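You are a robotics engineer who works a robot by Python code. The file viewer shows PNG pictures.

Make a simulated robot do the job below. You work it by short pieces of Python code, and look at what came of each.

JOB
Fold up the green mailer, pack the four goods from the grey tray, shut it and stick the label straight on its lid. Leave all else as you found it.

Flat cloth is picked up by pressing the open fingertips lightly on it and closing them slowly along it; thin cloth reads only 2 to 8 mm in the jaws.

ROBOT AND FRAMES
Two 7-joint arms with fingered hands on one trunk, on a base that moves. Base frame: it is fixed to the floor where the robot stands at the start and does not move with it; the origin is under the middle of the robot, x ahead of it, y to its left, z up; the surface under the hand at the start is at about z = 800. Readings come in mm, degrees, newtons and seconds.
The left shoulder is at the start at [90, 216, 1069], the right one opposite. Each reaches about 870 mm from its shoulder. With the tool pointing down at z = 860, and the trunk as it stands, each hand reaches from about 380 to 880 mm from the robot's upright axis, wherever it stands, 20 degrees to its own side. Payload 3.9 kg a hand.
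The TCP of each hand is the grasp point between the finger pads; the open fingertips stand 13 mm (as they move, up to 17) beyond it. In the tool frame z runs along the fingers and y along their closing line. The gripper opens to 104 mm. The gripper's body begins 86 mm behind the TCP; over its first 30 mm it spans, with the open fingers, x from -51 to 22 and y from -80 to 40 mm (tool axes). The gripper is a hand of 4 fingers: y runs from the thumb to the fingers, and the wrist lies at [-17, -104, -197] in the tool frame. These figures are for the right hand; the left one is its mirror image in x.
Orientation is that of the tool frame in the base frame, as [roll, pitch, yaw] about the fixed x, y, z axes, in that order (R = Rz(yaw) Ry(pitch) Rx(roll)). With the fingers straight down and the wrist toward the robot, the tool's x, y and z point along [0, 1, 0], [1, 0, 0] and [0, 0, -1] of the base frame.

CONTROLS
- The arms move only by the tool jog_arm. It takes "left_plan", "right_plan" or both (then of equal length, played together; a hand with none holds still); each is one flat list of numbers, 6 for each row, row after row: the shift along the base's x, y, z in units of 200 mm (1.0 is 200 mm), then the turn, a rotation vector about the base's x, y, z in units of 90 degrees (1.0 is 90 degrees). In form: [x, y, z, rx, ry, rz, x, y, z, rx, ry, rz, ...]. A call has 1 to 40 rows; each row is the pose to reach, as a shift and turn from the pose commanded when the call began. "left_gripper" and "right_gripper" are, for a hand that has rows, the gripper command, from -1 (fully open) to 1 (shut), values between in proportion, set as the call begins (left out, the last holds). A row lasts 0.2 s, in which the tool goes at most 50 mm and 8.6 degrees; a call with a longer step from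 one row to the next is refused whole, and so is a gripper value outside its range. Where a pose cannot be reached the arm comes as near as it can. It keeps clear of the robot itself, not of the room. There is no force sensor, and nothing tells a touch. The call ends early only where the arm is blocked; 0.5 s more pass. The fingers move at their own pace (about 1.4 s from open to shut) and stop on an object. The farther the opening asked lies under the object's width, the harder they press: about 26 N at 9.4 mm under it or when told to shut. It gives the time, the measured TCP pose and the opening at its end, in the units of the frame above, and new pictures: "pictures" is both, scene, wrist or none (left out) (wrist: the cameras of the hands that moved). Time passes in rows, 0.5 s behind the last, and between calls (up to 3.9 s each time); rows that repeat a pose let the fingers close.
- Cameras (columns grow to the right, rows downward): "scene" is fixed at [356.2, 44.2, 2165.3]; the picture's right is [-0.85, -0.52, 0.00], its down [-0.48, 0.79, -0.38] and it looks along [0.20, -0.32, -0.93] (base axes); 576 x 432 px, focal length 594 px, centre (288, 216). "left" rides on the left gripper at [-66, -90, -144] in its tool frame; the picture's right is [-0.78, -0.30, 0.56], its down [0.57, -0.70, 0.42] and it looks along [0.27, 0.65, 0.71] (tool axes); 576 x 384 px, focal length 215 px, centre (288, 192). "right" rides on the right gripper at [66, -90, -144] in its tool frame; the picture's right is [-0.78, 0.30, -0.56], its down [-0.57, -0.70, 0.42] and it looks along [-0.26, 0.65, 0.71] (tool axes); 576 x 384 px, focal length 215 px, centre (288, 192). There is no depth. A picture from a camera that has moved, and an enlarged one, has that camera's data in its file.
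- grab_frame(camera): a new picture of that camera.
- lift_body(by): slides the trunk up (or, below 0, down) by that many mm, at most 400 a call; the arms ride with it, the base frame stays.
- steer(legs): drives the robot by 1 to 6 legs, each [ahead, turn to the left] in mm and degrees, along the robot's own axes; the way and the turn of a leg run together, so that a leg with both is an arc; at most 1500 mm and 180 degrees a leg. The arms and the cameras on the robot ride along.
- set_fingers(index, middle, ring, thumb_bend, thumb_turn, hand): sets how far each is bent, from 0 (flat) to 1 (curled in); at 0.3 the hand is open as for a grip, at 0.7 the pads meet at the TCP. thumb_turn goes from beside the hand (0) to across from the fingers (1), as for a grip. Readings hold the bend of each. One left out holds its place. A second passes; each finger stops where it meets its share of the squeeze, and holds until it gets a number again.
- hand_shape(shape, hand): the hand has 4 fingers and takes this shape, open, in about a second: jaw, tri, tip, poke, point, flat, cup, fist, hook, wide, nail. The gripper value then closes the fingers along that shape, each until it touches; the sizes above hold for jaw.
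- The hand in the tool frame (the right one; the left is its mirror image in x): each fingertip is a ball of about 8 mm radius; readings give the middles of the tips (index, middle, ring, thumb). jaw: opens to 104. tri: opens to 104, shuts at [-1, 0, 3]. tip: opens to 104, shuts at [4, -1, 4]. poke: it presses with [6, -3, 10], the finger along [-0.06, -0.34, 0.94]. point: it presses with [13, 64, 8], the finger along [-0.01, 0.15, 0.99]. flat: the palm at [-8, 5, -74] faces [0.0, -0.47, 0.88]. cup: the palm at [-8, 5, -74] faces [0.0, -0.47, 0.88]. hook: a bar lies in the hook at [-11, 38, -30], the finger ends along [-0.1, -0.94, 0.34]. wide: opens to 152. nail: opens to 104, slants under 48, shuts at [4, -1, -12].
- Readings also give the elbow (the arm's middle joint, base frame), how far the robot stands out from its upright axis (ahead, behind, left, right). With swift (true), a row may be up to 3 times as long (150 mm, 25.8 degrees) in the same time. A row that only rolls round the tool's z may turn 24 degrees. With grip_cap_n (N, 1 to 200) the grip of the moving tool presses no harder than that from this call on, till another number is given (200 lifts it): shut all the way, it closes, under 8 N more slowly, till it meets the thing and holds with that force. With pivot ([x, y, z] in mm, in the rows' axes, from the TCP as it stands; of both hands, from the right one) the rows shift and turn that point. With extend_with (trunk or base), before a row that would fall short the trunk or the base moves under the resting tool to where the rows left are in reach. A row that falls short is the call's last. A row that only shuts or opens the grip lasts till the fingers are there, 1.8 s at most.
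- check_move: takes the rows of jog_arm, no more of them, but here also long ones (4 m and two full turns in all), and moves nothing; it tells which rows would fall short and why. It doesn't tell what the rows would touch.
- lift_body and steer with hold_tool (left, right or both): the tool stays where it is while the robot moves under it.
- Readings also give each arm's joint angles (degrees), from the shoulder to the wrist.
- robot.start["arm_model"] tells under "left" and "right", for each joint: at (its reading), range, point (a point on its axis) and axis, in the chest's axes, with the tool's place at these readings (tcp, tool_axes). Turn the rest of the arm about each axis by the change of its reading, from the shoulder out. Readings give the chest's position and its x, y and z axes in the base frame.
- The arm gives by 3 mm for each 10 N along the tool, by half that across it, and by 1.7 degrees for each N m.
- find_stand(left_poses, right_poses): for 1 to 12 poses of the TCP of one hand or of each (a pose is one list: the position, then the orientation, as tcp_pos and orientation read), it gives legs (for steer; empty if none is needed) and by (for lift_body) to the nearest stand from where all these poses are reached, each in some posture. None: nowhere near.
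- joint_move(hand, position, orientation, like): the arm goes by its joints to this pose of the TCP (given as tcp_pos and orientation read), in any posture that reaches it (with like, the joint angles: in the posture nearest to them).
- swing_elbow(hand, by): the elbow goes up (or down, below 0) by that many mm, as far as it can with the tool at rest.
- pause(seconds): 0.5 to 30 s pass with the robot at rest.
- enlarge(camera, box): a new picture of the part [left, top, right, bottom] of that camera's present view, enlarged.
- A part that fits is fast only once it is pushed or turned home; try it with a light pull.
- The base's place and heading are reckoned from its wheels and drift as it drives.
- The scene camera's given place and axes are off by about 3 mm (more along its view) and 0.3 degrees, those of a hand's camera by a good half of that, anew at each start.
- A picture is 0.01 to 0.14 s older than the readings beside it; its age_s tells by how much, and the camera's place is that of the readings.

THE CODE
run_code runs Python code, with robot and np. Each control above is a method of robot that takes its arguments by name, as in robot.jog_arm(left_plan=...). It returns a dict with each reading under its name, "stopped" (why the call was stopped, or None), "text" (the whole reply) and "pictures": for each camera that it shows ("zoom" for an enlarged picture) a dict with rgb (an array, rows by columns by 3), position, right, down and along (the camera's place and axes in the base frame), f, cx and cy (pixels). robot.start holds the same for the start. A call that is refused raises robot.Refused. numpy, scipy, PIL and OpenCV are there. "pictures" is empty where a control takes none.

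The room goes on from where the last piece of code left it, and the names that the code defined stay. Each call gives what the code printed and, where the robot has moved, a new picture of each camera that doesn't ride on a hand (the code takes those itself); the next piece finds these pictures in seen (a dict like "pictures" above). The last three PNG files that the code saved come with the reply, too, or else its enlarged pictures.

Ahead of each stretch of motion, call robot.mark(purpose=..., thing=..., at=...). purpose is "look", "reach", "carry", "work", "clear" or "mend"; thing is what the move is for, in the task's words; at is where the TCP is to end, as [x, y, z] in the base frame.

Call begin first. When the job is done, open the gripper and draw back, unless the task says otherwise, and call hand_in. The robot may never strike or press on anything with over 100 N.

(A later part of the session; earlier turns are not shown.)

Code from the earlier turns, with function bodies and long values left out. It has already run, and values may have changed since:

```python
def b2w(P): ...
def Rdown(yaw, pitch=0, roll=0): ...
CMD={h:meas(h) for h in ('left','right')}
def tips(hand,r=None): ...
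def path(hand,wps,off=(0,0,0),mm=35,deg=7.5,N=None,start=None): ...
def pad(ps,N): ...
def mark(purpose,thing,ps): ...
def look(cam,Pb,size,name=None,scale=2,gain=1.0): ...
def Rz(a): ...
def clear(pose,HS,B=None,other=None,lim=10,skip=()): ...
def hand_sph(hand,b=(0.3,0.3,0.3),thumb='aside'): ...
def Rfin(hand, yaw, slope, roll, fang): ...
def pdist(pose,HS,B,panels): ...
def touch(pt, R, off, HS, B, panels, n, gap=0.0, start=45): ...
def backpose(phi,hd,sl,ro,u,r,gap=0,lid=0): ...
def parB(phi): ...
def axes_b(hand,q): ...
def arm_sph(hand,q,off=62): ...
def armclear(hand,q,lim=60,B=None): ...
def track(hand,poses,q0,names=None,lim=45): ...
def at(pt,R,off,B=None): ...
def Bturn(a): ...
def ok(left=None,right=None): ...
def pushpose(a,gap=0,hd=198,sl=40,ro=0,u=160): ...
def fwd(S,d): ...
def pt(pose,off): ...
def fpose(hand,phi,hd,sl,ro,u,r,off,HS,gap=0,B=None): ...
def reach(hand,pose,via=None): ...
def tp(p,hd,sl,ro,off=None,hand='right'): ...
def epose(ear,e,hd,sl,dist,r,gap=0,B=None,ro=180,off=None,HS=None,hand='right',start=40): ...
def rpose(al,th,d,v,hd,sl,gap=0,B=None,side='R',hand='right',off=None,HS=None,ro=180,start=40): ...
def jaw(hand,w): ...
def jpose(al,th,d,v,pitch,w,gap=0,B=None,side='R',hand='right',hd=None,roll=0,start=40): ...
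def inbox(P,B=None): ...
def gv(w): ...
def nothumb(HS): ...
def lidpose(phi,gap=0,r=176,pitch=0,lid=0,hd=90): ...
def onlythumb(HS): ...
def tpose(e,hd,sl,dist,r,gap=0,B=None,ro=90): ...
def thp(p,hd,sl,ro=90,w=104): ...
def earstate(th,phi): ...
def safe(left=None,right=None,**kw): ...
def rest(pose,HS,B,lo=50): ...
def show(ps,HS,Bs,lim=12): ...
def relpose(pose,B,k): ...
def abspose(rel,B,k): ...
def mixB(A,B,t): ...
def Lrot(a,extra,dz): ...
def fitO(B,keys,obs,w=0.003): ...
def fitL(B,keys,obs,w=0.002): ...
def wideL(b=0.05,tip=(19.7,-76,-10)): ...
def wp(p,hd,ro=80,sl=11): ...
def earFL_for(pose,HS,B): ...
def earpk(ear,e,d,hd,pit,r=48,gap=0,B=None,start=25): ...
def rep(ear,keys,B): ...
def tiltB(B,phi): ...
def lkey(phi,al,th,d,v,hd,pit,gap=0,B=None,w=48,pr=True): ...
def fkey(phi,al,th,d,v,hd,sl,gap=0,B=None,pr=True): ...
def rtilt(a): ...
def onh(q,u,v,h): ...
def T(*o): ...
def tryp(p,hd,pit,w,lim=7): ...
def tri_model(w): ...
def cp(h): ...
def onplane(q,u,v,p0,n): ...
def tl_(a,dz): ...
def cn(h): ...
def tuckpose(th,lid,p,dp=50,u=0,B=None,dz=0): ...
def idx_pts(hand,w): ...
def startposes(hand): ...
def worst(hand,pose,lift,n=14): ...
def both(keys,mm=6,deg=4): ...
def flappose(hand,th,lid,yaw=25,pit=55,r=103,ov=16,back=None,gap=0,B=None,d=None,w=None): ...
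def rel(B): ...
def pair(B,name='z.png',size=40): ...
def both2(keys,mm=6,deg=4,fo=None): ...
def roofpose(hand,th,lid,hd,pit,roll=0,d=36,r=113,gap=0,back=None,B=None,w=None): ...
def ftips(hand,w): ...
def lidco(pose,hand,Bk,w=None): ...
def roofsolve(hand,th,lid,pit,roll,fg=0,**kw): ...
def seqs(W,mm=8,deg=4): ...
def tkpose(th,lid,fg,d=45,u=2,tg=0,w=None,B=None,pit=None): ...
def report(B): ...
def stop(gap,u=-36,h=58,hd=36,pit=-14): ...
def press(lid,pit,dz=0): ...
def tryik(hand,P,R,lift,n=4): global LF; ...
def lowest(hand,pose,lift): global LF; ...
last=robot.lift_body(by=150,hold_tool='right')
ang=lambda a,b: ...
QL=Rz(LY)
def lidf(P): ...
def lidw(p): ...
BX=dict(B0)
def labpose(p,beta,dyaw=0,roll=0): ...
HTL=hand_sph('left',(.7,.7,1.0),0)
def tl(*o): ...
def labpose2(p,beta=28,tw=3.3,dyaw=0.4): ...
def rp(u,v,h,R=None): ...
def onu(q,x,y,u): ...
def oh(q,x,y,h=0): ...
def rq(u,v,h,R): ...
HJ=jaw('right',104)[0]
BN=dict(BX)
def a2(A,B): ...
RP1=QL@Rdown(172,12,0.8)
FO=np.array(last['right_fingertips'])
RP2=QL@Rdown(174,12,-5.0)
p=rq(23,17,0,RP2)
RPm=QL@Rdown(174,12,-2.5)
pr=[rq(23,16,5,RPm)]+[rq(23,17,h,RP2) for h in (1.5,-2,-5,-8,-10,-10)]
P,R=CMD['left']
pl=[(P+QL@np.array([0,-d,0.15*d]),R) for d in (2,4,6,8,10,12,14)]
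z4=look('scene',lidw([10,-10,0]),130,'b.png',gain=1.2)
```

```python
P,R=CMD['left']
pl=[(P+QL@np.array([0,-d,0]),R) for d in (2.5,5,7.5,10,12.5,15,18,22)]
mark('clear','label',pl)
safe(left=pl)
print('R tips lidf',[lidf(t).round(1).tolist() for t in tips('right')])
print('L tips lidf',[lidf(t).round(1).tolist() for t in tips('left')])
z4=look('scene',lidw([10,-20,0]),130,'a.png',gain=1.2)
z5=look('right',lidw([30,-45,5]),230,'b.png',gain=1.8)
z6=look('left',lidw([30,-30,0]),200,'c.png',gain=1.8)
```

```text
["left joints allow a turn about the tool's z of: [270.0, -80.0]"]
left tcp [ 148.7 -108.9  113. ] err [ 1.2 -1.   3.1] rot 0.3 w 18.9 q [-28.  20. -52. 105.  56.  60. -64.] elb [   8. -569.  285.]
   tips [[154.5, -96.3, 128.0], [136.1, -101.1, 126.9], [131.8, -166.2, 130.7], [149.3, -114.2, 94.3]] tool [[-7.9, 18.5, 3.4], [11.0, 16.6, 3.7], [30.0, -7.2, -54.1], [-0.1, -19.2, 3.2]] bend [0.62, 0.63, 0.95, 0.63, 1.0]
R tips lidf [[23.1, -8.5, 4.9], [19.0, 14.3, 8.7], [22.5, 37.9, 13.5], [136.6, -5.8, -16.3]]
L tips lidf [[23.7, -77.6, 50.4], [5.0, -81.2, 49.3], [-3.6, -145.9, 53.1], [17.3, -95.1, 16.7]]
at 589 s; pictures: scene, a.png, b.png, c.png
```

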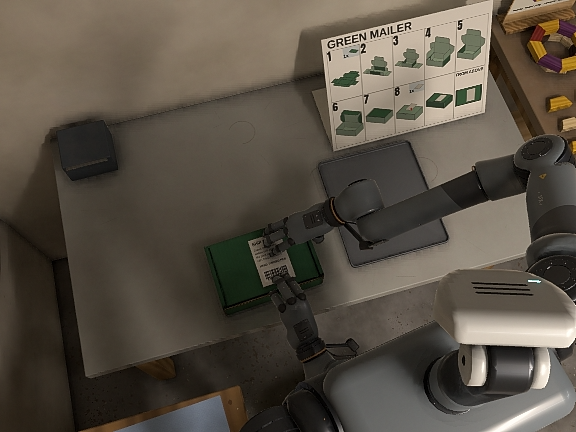

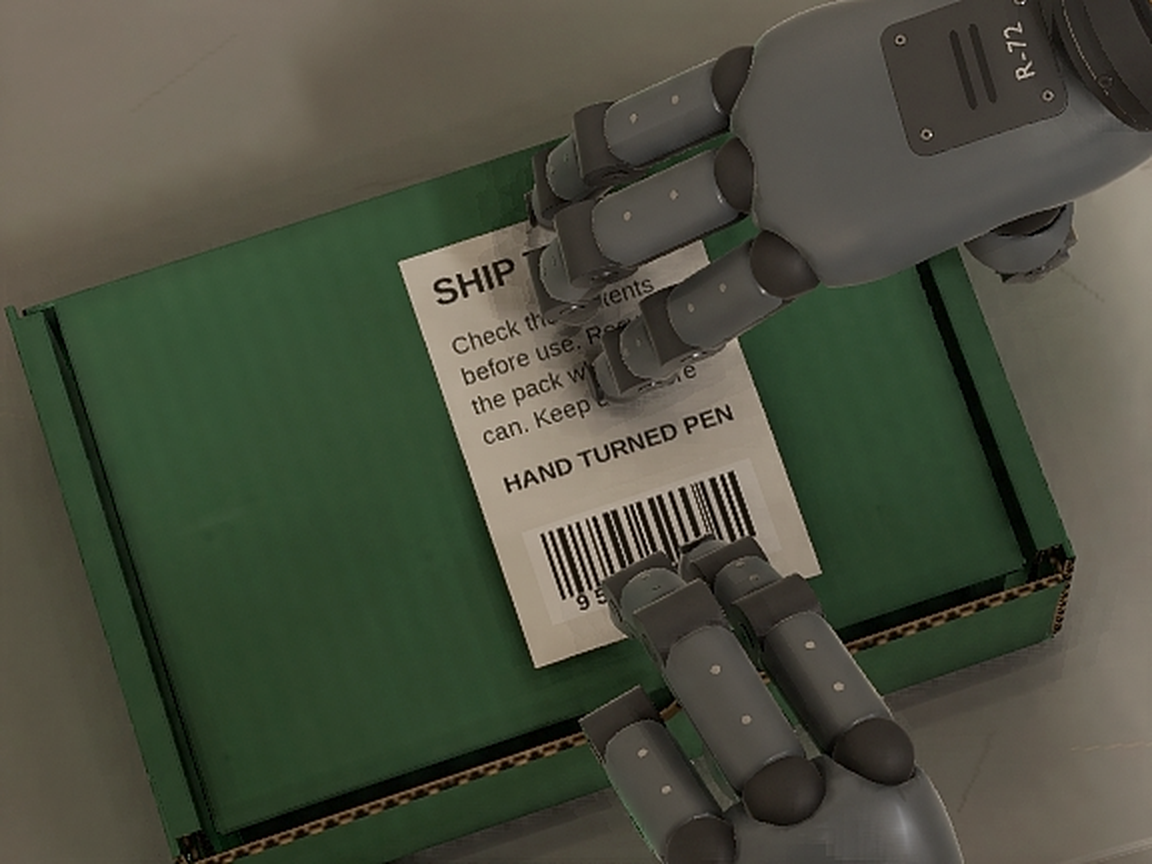

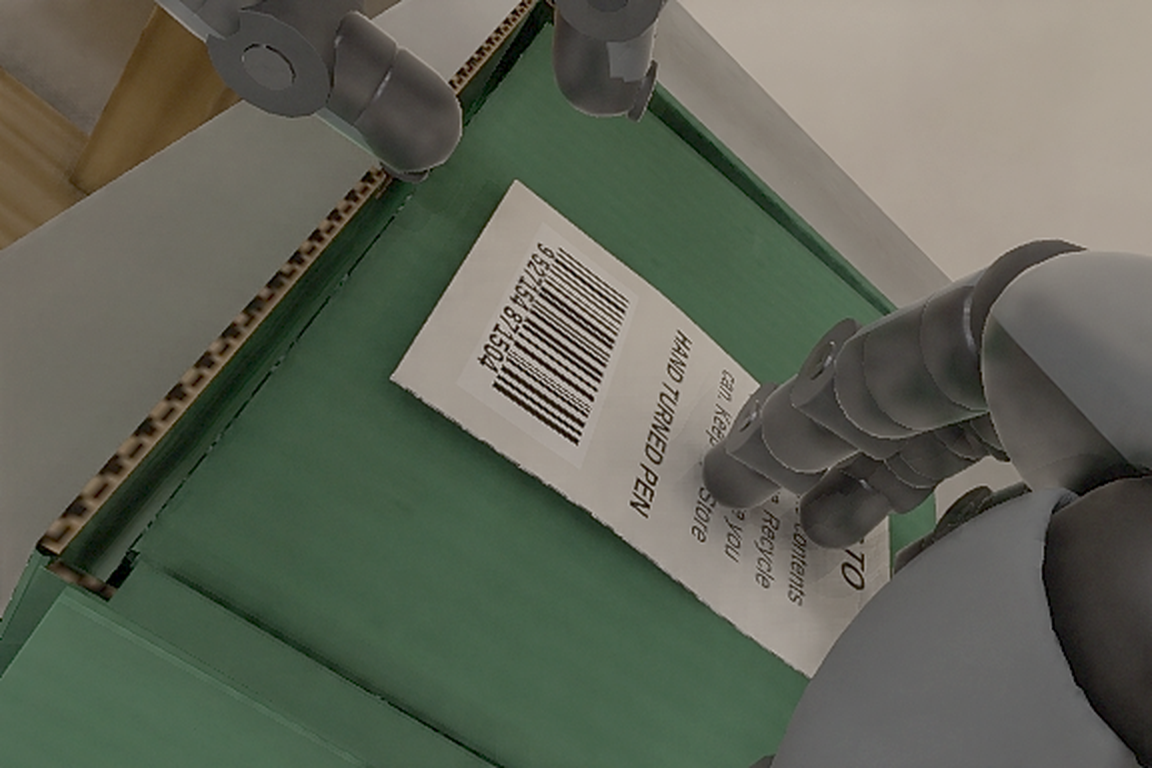

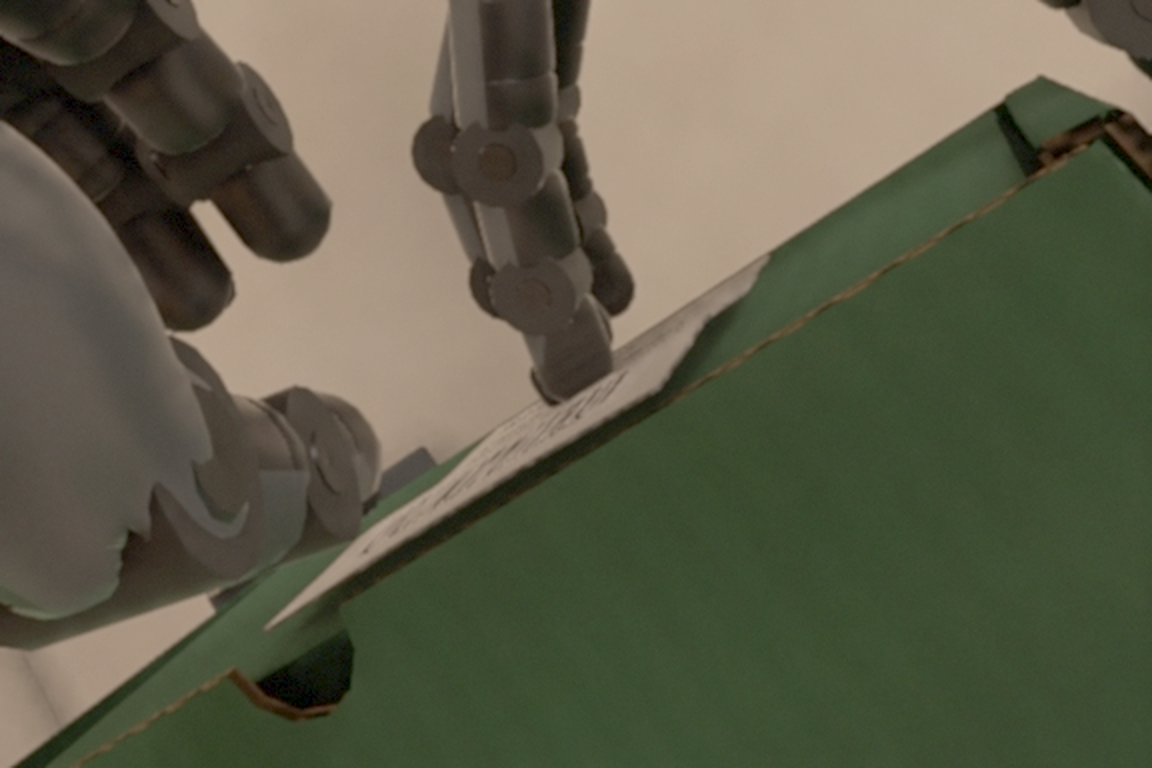

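```python
print('far L',oh(z4,399,262),'front L',oh(z4,535,668,3),'front R',oh(z4,821,573,3))
print('lid',oh(z4,54,305),oh(z4,222,834),oh(z4,1024,570))
print(last['right_fingertips'])
RP3=QL@Rdown(174,12,-2.5)
pr=[rq(23,17,-4,RP2),rq(23,16,3,RP2),rq(23,6,11,RP2),rq(23,-12,15,RP3),rq(23,-30,14,RP3),rq(23,-41,9,RP3)]+[rq(23,-43,h,RP3) for h in (4,0.5,-3,-6.5,-9.5,-9.5,-9.5,-9.5)]
P,R=CMD['left']
Rl=Rz(-8)@R if Rz(0).shape==(3,3) else R
pl=path('left',[(P+QL@np.array([-6,-26,16]),R),(P+QL@np.array([-70,-45,55]),Rl)],mm=22)
BN=dict(BX); c=lidw([0.8,-14,0]); BN['x'],BN['y']=c[0],c[1]
HLo=jaw('left',104)[0]
N=max(len(pl),len(pr))
for i,(a,b) in enumerate(zip(pad(pl,N),pad(pr,N))):
    w=min(104,19+15*i); HL_=jaw('left',w)[0]
    print(i,clear(b,HJ,BN,(a,HL_),lim=6,skip=('lid',)),clear(a,HL_,BN,lim=12))
print(ok(pl,pr)); track('left',pl[-1:],last['left_joint angles'])
```

```text
far L [-17.9  41.    0. ] front L [-19.6 -74.5   3. ] front R [ 56.5 -75.4   3. ]
lid [-105.8   59.8    0. ] [-106.5  -87.9    0. ] [105.7 -91.1   0. ]
[[11.8, 53.3, 3.8], [-10.8, 59.8, 3.3], [-34.9, 59.2, 0.2], [0.3, -61.6, 0.7]]
0 {} {}
1 {} {}
2 {} {}
3 {} {}
4 {} {}
5 {} {}
6 {} {}
7 {} {}
8 {} {}
9 {} {}
10 {} {}
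11 {} {}
12 {} {}
13 {} {}
every row is in reach
0 0.0 [-27.  52. -58. 126.  67.  67. -62.] elb [-135. -566.  361.] wr [  82. -380.  154.] {}
at 589 s; pictures: scene
```

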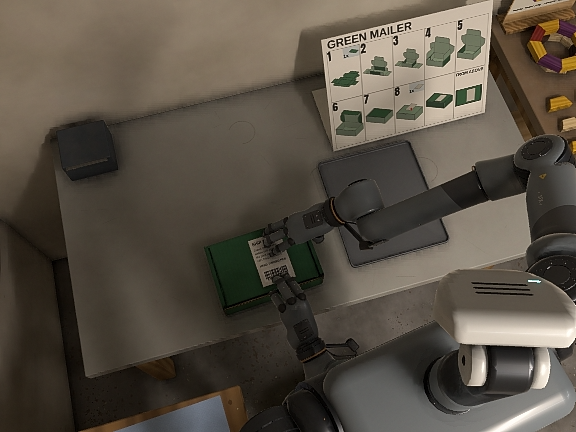

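```python
RP3=QL@Rdown(174,12,0)
pr=[rq(23,17,-4,RP2),rq(23,16,3,RP2),rq(23,6,11,RP2),rq(23,-12,15,RPm),rq(23,-30,14,RP3),rq(23,-41,9,RP3)]+[rq(23,-42,h,RP3) for h in (4,0.5,-3,-6.5,-9.5,-9.5,-9.5,-9.5)]
mark('work','label',pr)
safe(left=pl,right=pr,lg=-1)
print('R tips lidf',[lidf(t).round(1).tolist() for t in tips('right')])
z4=look('scene',lidw([10,-20,0]),130,'a.png',gain=1.2)
z5=look('right',lidw([30,-45,5]),230,'b.png',gain=1.8)
z6=look('left',lidw([30,-30,0]),200,'c.png',gain=1.8)
```

```text
["left joints allow a turn about the tool's z of: [130.0, -130.0]", "right joints allow a turn about the tool's z of: [120.0, -160.0]"]
left tcp [  83.4 -156.8  168. ] err [2.8 0.5 3.1] rot 0.2 w 101.3 q [-39.  40. -46. 124.  55.  54. -55.] elb [ -77. -620.  355.]
   tips [[95.5, -127.6, 219.7], [71.7, -129.3, 219.8], [58.6, -211.2, 185.6], [83.5, -181.1, 112.3]] tool [[-12.6, 59.2, 3.3], [11.2, 58.6, 3.9], [30.0, -7.2, -54.1], [-0.2, -60.7, 1.7]] bend [0.31, 0.3, 0.95, 0.3, 0.98]
right tcp [209.  -75.7  72.2] err [-0.4 -1.9  3.6] rot 0.7 w 103.8 q [ 48.  51. -94. 110.  41. -12.   8.] elb [ 646. -144.  420.]
   tips [[150.2, -86.3, 82.0], [150.0, -63.6, 81.1], [152.2, -39.2, 84.8], [266.9, -77.2, 58.9]] tool [[12.2, 59.2, 2.8], [-10.5, 59.8, 4.0], [-34.9, 59.2, 0.2], [-0.1, -59.4, 0.7]] bend [0.3, 0.3, 0.3, 0.29, 0.98]
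R tips lidf [[20.1, -67.4, 4.4], [21.4, -44.7, 3.5], [25.1, -20.6, 7.2], [137.1, -66.1, -18.7]]
at 592 s; pictures: scene, a.png, b.png, c.png
```

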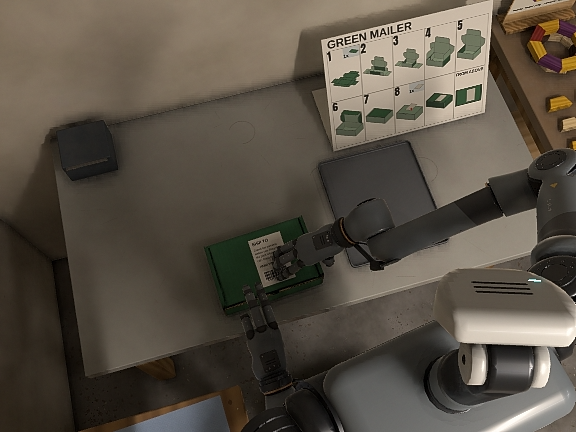

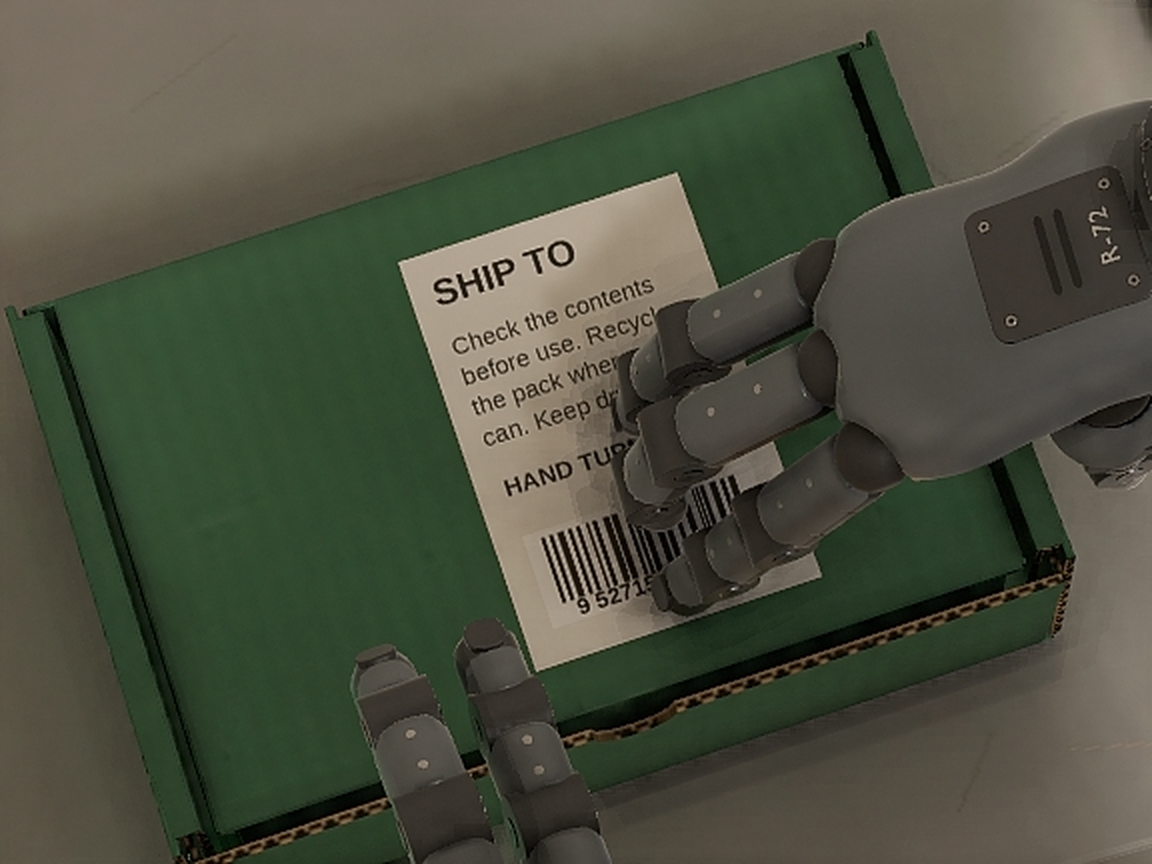

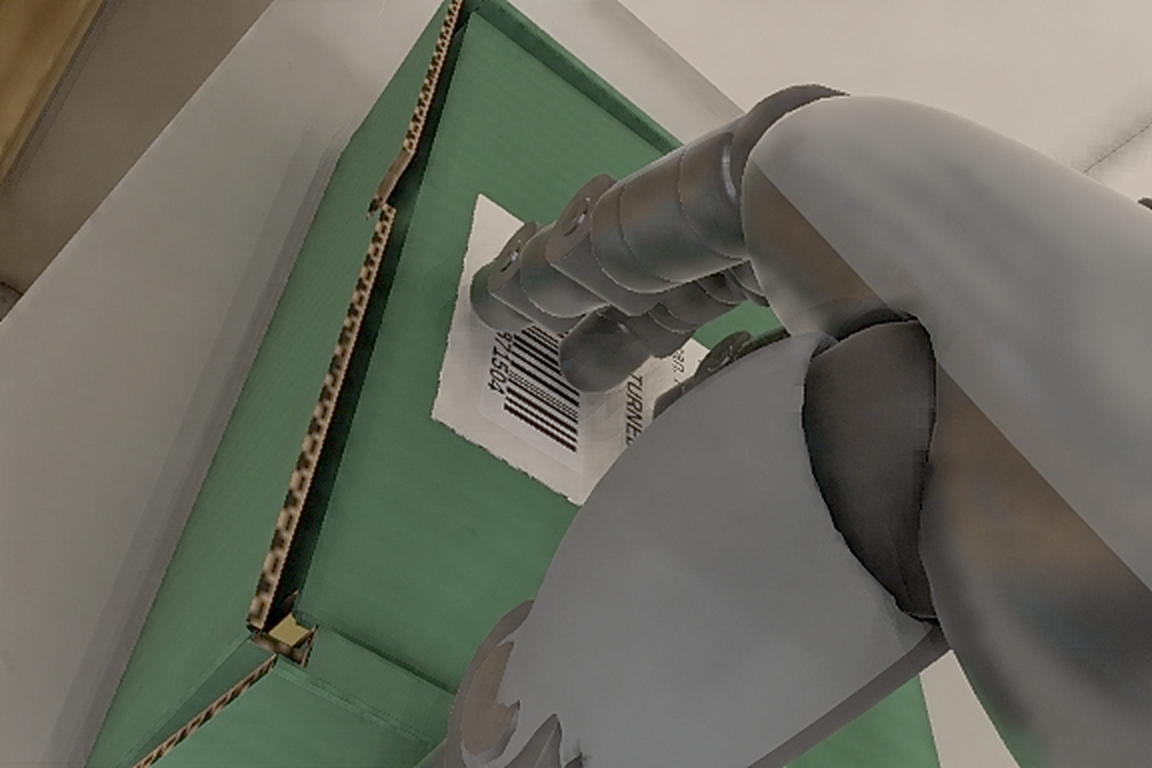

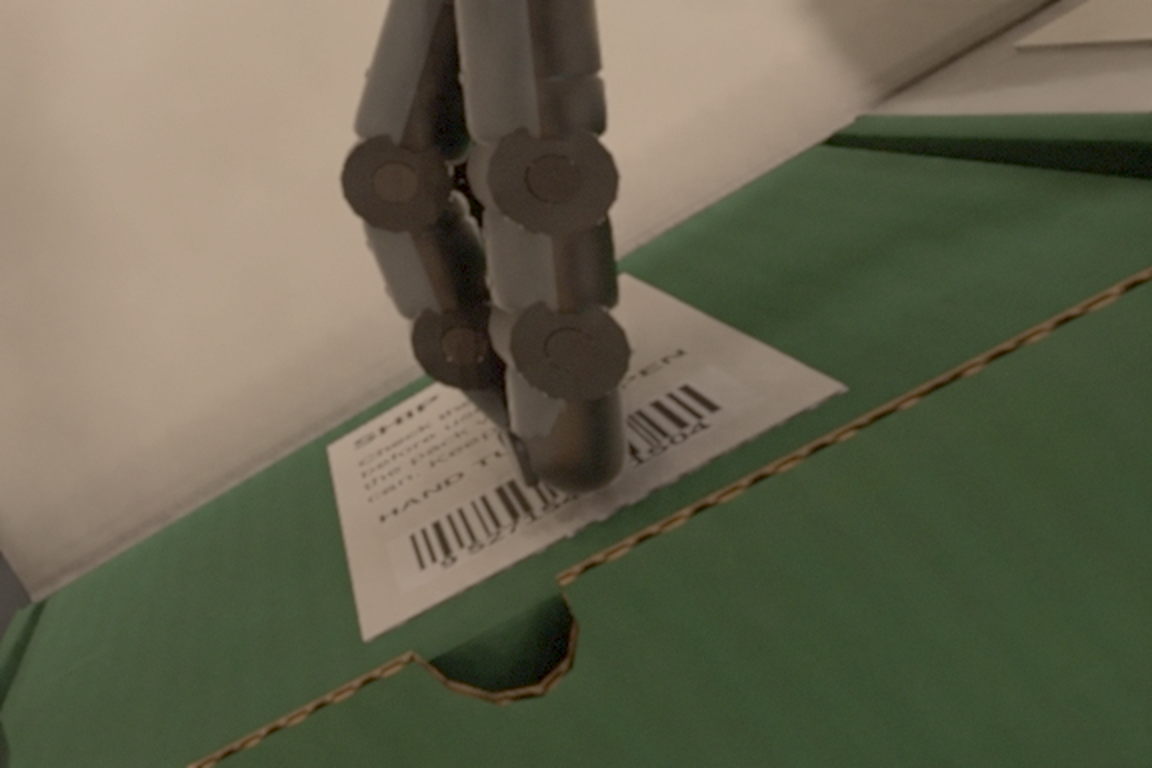

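```python
pr=[rq(23,-42,h,RP3) for h in (-11.5,-13,-13,-13)]
mark('work','label',pr)
safe(right=pr)
print('R tips lidf',[lidf(t).round(1).tolist() for t in tips('right')])
z4=look('right',lidw([108,-92,-5]),70,'a.png',gain=1.8)
z5=look('right',lidw([30,-65,0]),260,'b.png',gain=1.8)
z6=look('left',lidw([30,-30,0]),280,'c.png',gain=1.8)
```

```text
["right joints allow a turn about the tool's z of: [120.0, -170.0]"]
right tcp [208.7 -75.7  72.9] err [-0.7 -1.9  7.8] rot 1.4 w 104.1 q [ 47.  51. -94. 110.  41. -11.   8.] elb [ 646. -147.  414.]
   tips [[150.1, -86.3, 83.6], [149.9, -63.6, 82.7], [152.1, -39.3, 86.5], [267.4, -76.9, 58.4]] tool [[12.2, 59.2, 2.8], [-10.5, 59.8, 4.0], [-34.9, 59.2, 0.2], [-0.4, -60.5, 0.7]] bend [0.3, 0.3, 0.3, 0.29, 0.98]
R tips lidf [[20.0, -67.4, 6.0], [21.3, -44.7, 5.1], [25.1, -20.6, 8.9], [137.7, -65.8, -19.2]]
at 593 s; pictures: scene, a.png, b.png, c.png
```

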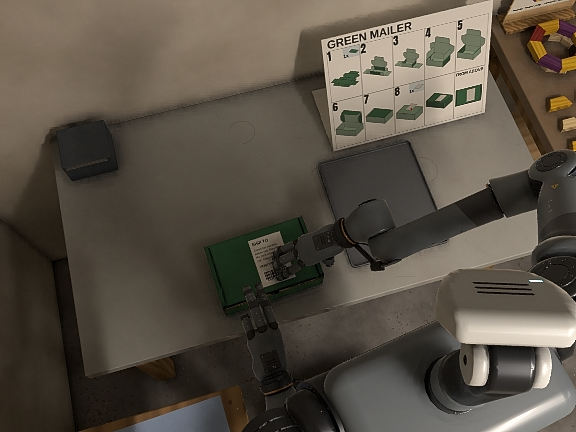

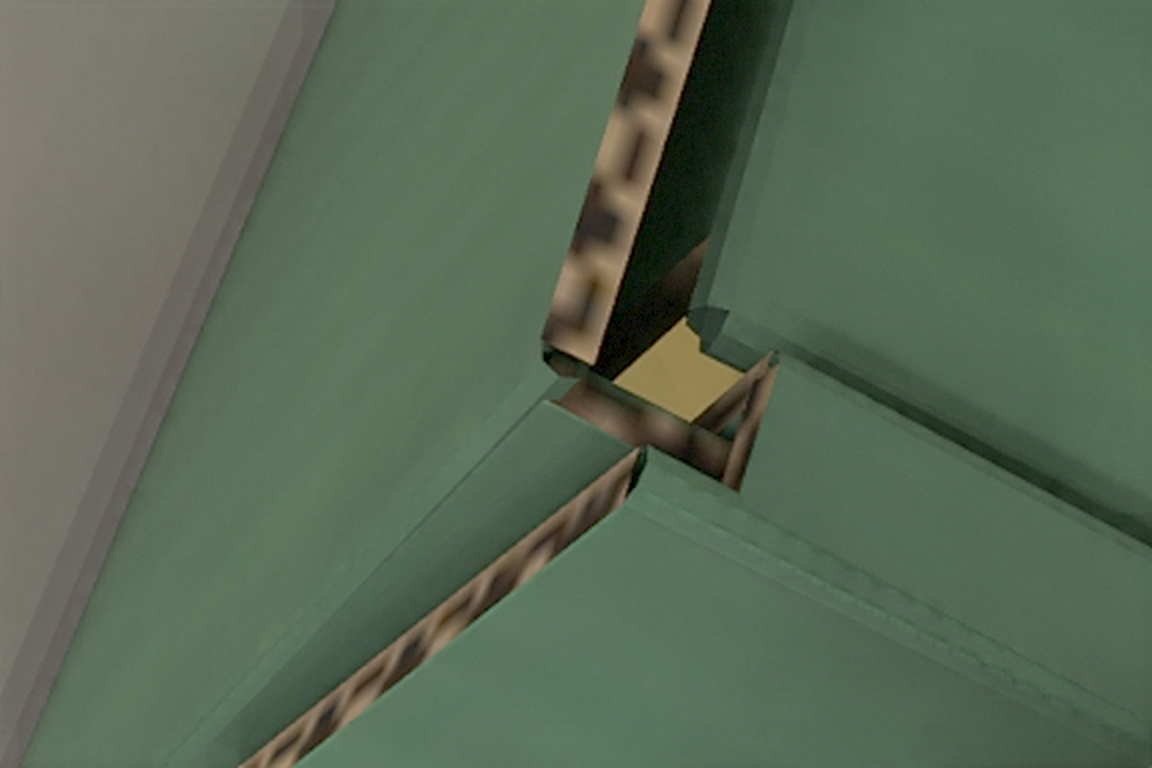

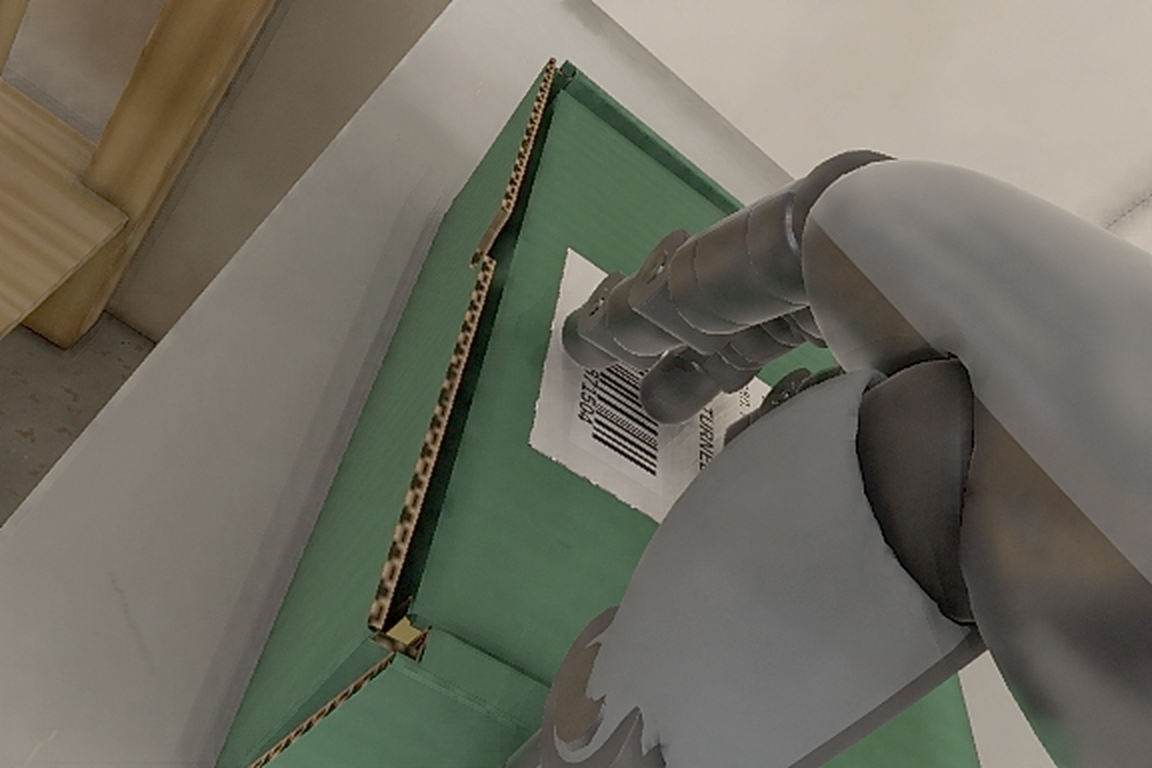

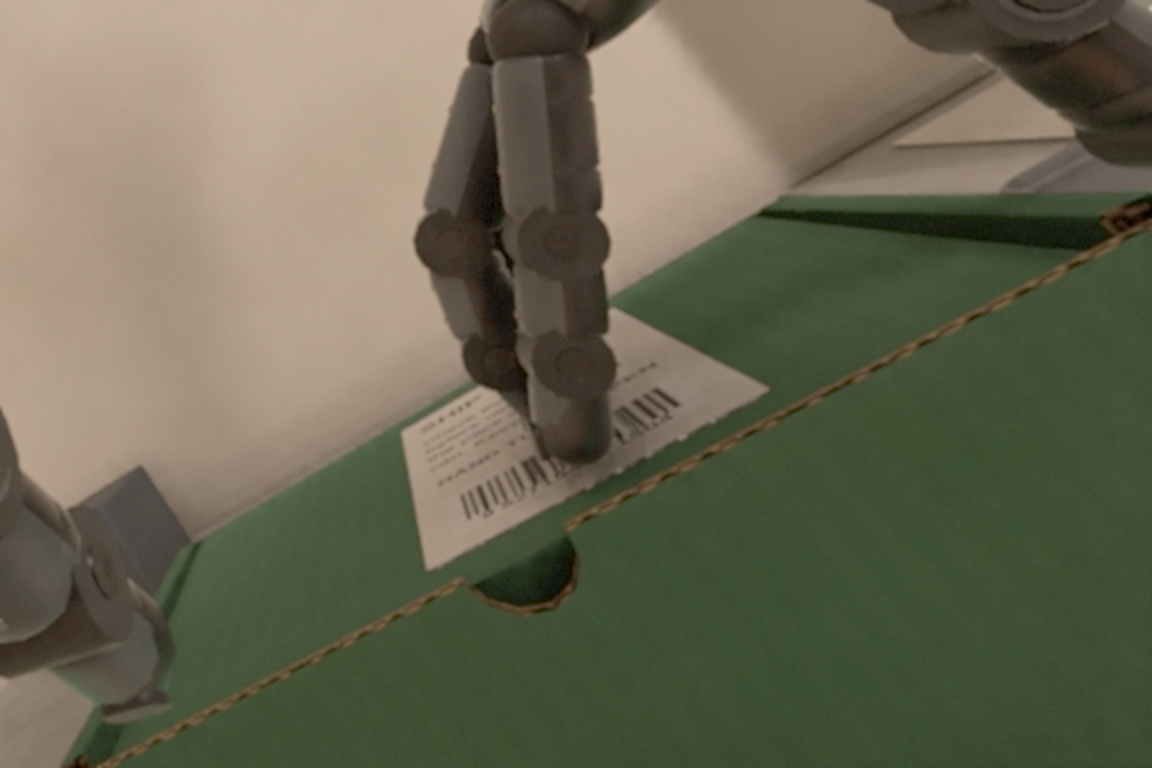

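```python
pr=[rq(23,-42,-6,RP3),rq(23,-41,1,RP3),rq(23,-32,8,RP3),rq(23,-16,10,RP3),rq(23,-5,6,RP3)]+[rq(23,-3,h,RP3) for h in (1,-3,-6.5,-9.5,-11.5,-11.5,-11.5)]
mark('work','label',pr)
safe(right=pr)
print('R tips lidf',[lidf(t).round(1).tolist() for t in tips('right')])
z4=look('scene',lidw([10,-20,0]),130,'a.png',gain=1.2)
z5=look('right',lidw([30,-55,0]),260,'b.png',gain=1.8)
z6=look('left',lidw([20,-30,0]),130,'c.png',gain=1.8)
```

```text
["right joints allow a turn about the tool's z of: [120.0, -180.0]"]
right tcp [207.3 -36.3  73.7] err [ 0.5 -1.4  7.1] rot 1.0 w 103.3 q [  58.   48. -102.  104.   52.   -5.    5.] elb [ 622. -116.  448.]
   tips [[148.6, -46.7, 84.1], [146.8, -23.4, 84.6], [150.7, 0.4, 87.0], [266.1, -37.7, 59.5]] tool [[12.2, 59.2, 2.8], [-11.0, 61.8, 3.1], [-34.9, 59.2, 0.2], [-0.4, -60.5, 0.7]] bend [0.3, 0.3, 0.3, 0.29, 0.98]
R tips lidf [[21.1, -27.8, 6.5], [20.8, -4.4, 7.0], [26.3, 19.0, 9.4], [138.9, -26.6, -18.1]]
at 595 s; pictures: scene, a.png, b.png, c.png
```

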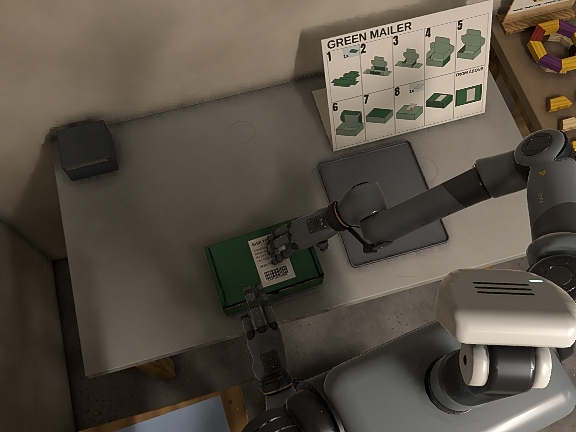

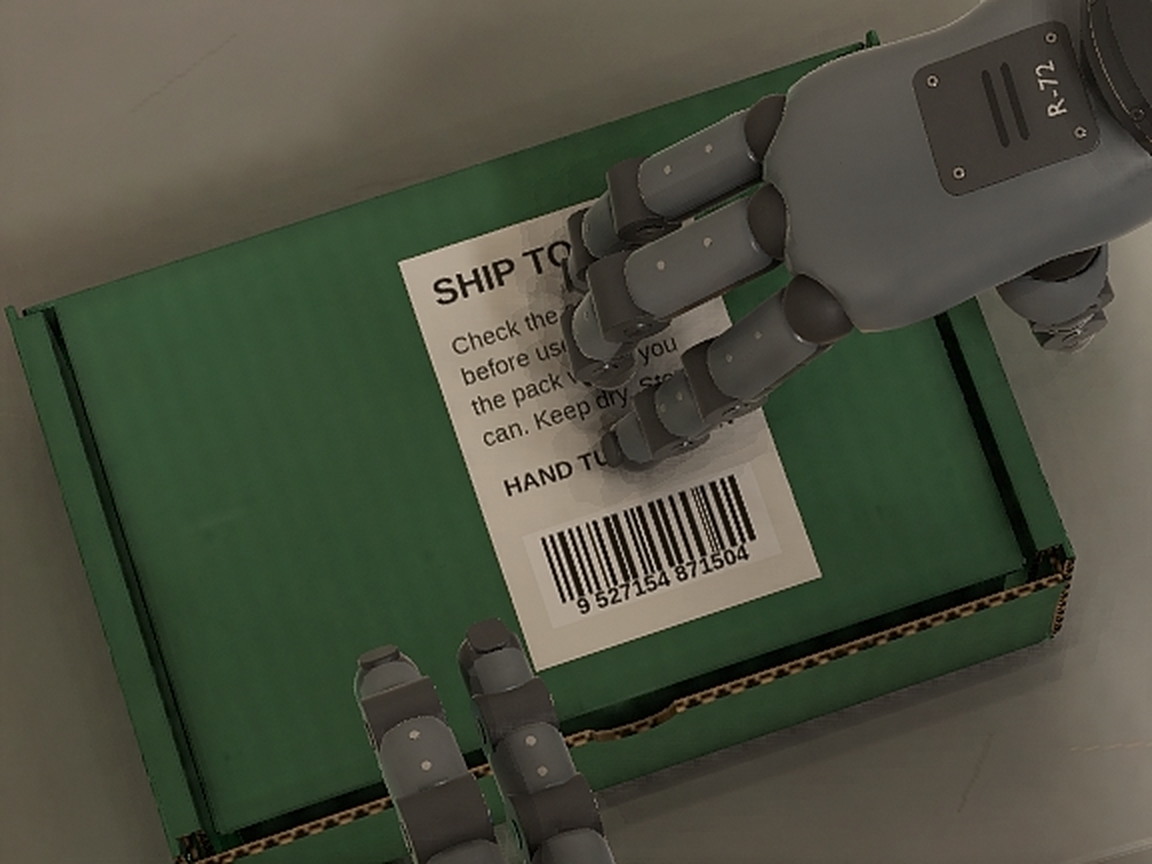

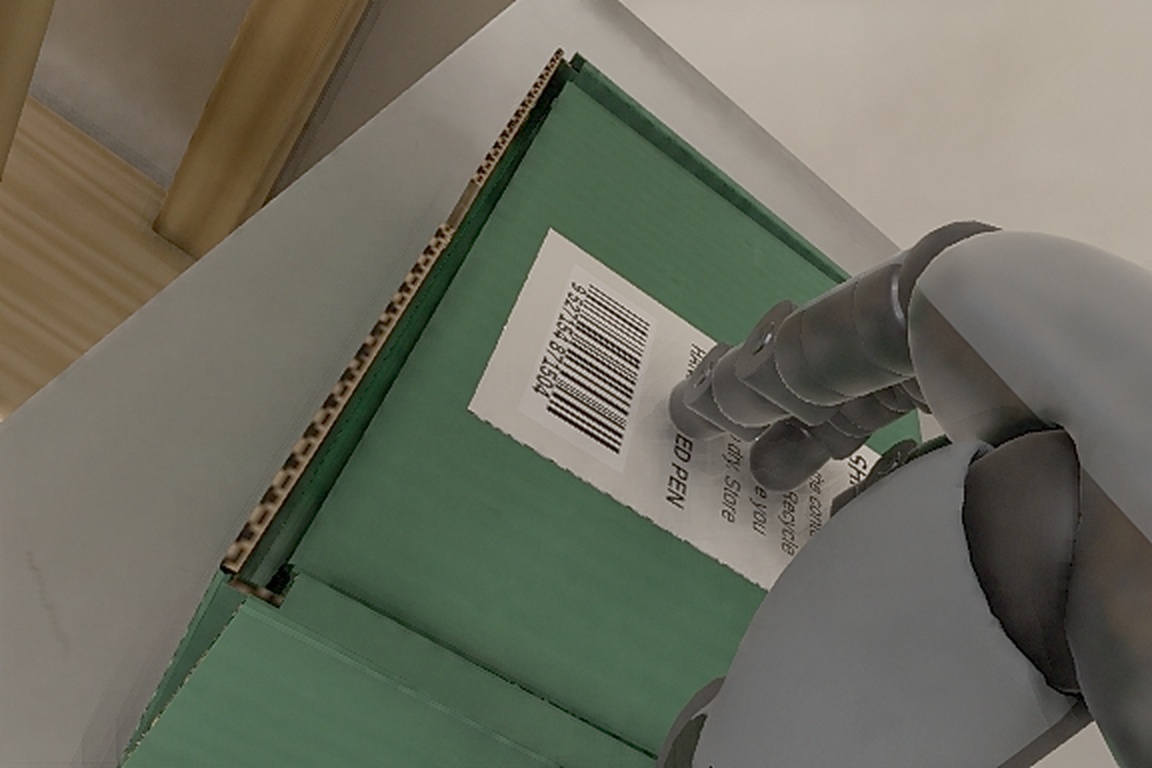

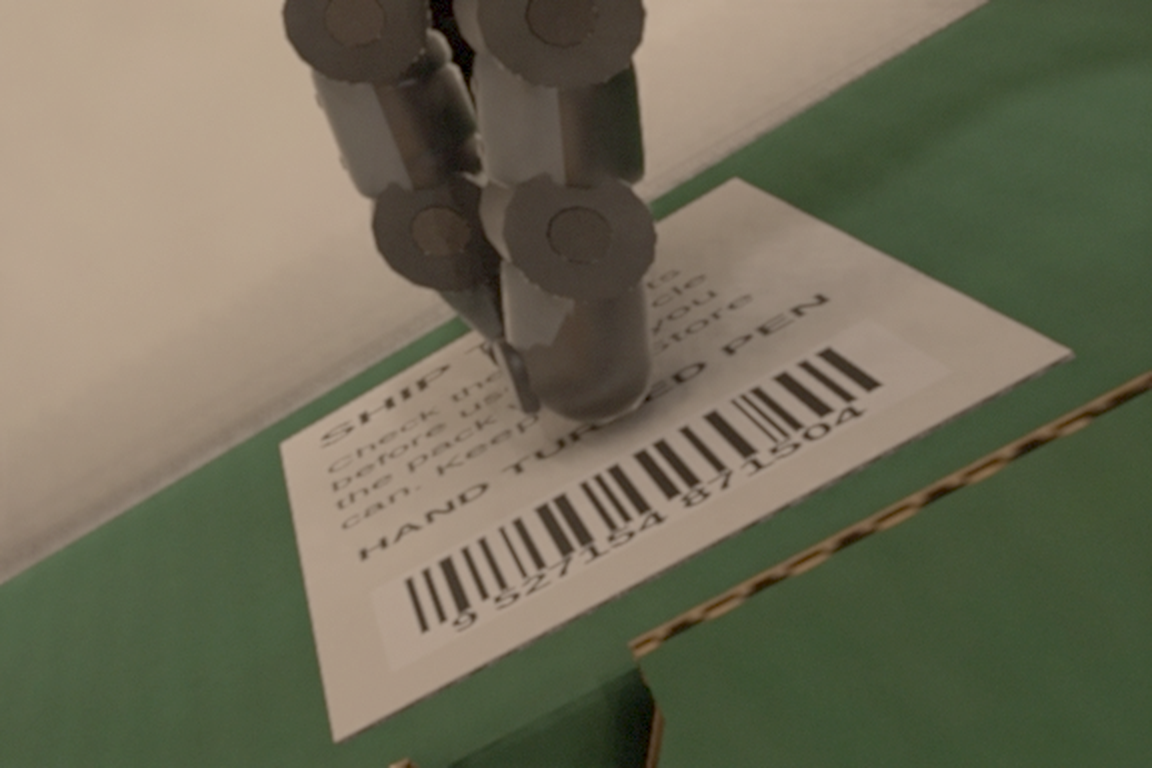

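```python
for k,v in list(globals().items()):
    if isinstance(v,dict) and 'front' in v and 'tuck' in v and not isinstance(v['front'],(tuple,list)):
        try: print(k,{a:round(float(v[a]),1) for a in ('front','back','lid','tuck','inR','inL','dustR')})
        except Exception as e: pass
zr=look('right',lidw([118,-90,-35]),130,'a.png',gain=1.8)
zl=look('left',lidw([110,-90,-35]),130,'b.png',gain=1.8)
zs=look('scene',lidw([105,-90,-20]),48,'c.png',gain=1.5)
```

```text
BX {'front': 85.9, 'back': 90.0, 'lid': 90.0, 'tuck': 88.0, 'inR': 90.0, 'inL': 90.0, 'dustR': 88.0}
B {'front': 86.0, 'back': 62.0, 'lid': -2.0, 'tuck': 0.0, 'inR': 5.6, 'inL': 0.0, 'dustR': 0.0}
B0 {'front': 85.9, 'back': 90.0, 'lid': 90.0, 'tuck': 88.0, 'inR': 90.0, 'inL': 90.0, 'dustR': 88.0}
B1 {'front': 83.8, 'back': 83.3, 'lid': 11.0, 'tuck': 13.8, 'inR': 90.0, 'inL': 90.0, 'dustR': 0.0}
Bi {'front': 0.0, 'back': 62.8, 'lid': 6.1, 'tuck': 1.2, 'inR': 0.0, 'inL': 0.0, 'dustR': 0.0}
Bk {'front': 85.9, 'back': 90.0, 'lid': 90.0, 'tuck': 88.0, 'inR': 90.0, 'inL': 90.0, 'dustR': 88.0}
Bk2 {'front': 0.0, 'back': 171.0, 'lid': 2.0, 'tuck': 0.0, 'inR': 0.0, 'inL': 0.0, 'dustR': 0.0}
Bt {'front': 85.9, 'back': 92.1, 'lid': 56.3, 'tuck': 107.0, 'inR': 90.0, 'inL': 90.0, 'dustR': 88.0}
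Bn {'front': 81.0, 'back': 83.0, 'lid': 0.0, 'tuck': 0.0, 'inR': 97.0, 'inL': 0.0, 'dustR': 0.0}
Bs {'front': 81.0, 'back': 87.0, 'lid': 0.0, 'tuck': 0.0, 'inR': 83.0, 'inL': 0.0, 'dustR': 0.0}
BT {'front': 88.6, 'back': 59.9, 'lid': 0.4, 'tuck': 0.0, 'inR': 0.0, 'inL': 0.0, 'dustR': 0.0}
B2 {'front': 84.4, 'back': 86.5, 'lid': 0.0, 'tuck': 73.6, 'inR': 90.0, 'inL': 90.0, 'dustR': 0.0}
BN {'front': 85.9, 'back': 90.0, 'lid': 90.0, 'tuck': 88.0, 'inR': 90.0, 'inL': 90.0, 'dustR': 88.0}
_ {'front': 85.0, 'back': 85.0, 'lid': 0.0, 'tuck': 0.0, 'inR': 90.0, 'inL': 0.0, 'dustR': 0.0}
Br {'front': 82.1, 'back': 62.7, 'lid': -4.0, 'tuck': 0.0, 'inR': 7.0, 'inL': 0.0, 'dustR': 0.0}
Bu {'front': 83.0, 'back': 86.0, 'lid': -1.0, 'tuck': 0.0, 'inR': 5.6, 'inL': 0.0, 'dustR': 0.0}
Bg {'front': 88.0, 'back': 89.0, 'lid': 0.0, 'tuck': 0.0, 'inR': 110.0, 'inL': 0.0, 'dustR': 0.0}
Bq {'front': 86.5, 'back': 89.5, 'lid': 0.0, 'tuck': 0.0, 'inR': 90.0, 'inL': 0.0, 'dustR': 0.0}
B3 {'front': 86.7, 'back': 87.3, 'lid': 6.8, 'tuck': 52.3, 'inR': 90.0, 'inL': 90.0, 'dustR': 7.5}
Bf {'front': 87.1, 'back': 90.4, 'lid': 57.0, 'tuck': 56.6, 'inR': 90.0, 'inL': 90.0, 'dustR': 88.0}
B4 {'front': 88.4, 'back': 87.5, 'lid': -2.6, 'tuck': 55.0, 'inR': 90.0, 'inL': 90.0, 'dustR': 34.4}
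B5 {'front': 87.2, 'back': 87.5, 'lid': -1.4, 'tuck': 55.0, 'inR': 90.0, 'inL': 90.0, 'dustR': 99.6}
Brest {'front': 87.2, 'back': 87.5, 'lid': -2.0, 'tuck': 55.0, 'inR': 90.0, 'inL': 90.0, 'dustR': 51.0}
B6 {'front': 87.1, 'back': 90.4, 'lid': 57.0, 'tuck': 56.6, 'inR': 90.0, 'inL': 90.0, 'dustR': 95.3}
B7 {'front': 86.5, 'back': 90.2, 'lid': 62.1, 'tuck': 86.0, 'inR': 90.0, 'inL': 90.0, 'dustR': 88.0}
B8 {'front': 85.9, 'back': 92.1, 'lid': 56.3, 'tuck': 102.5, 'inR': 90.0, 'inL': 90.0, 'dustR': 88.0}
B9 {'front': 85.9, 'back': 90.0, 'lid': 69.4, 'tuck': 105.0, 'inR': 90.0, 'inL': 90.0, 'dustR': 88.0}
at 595 s; pictures: a.png, b.png, c.png
```

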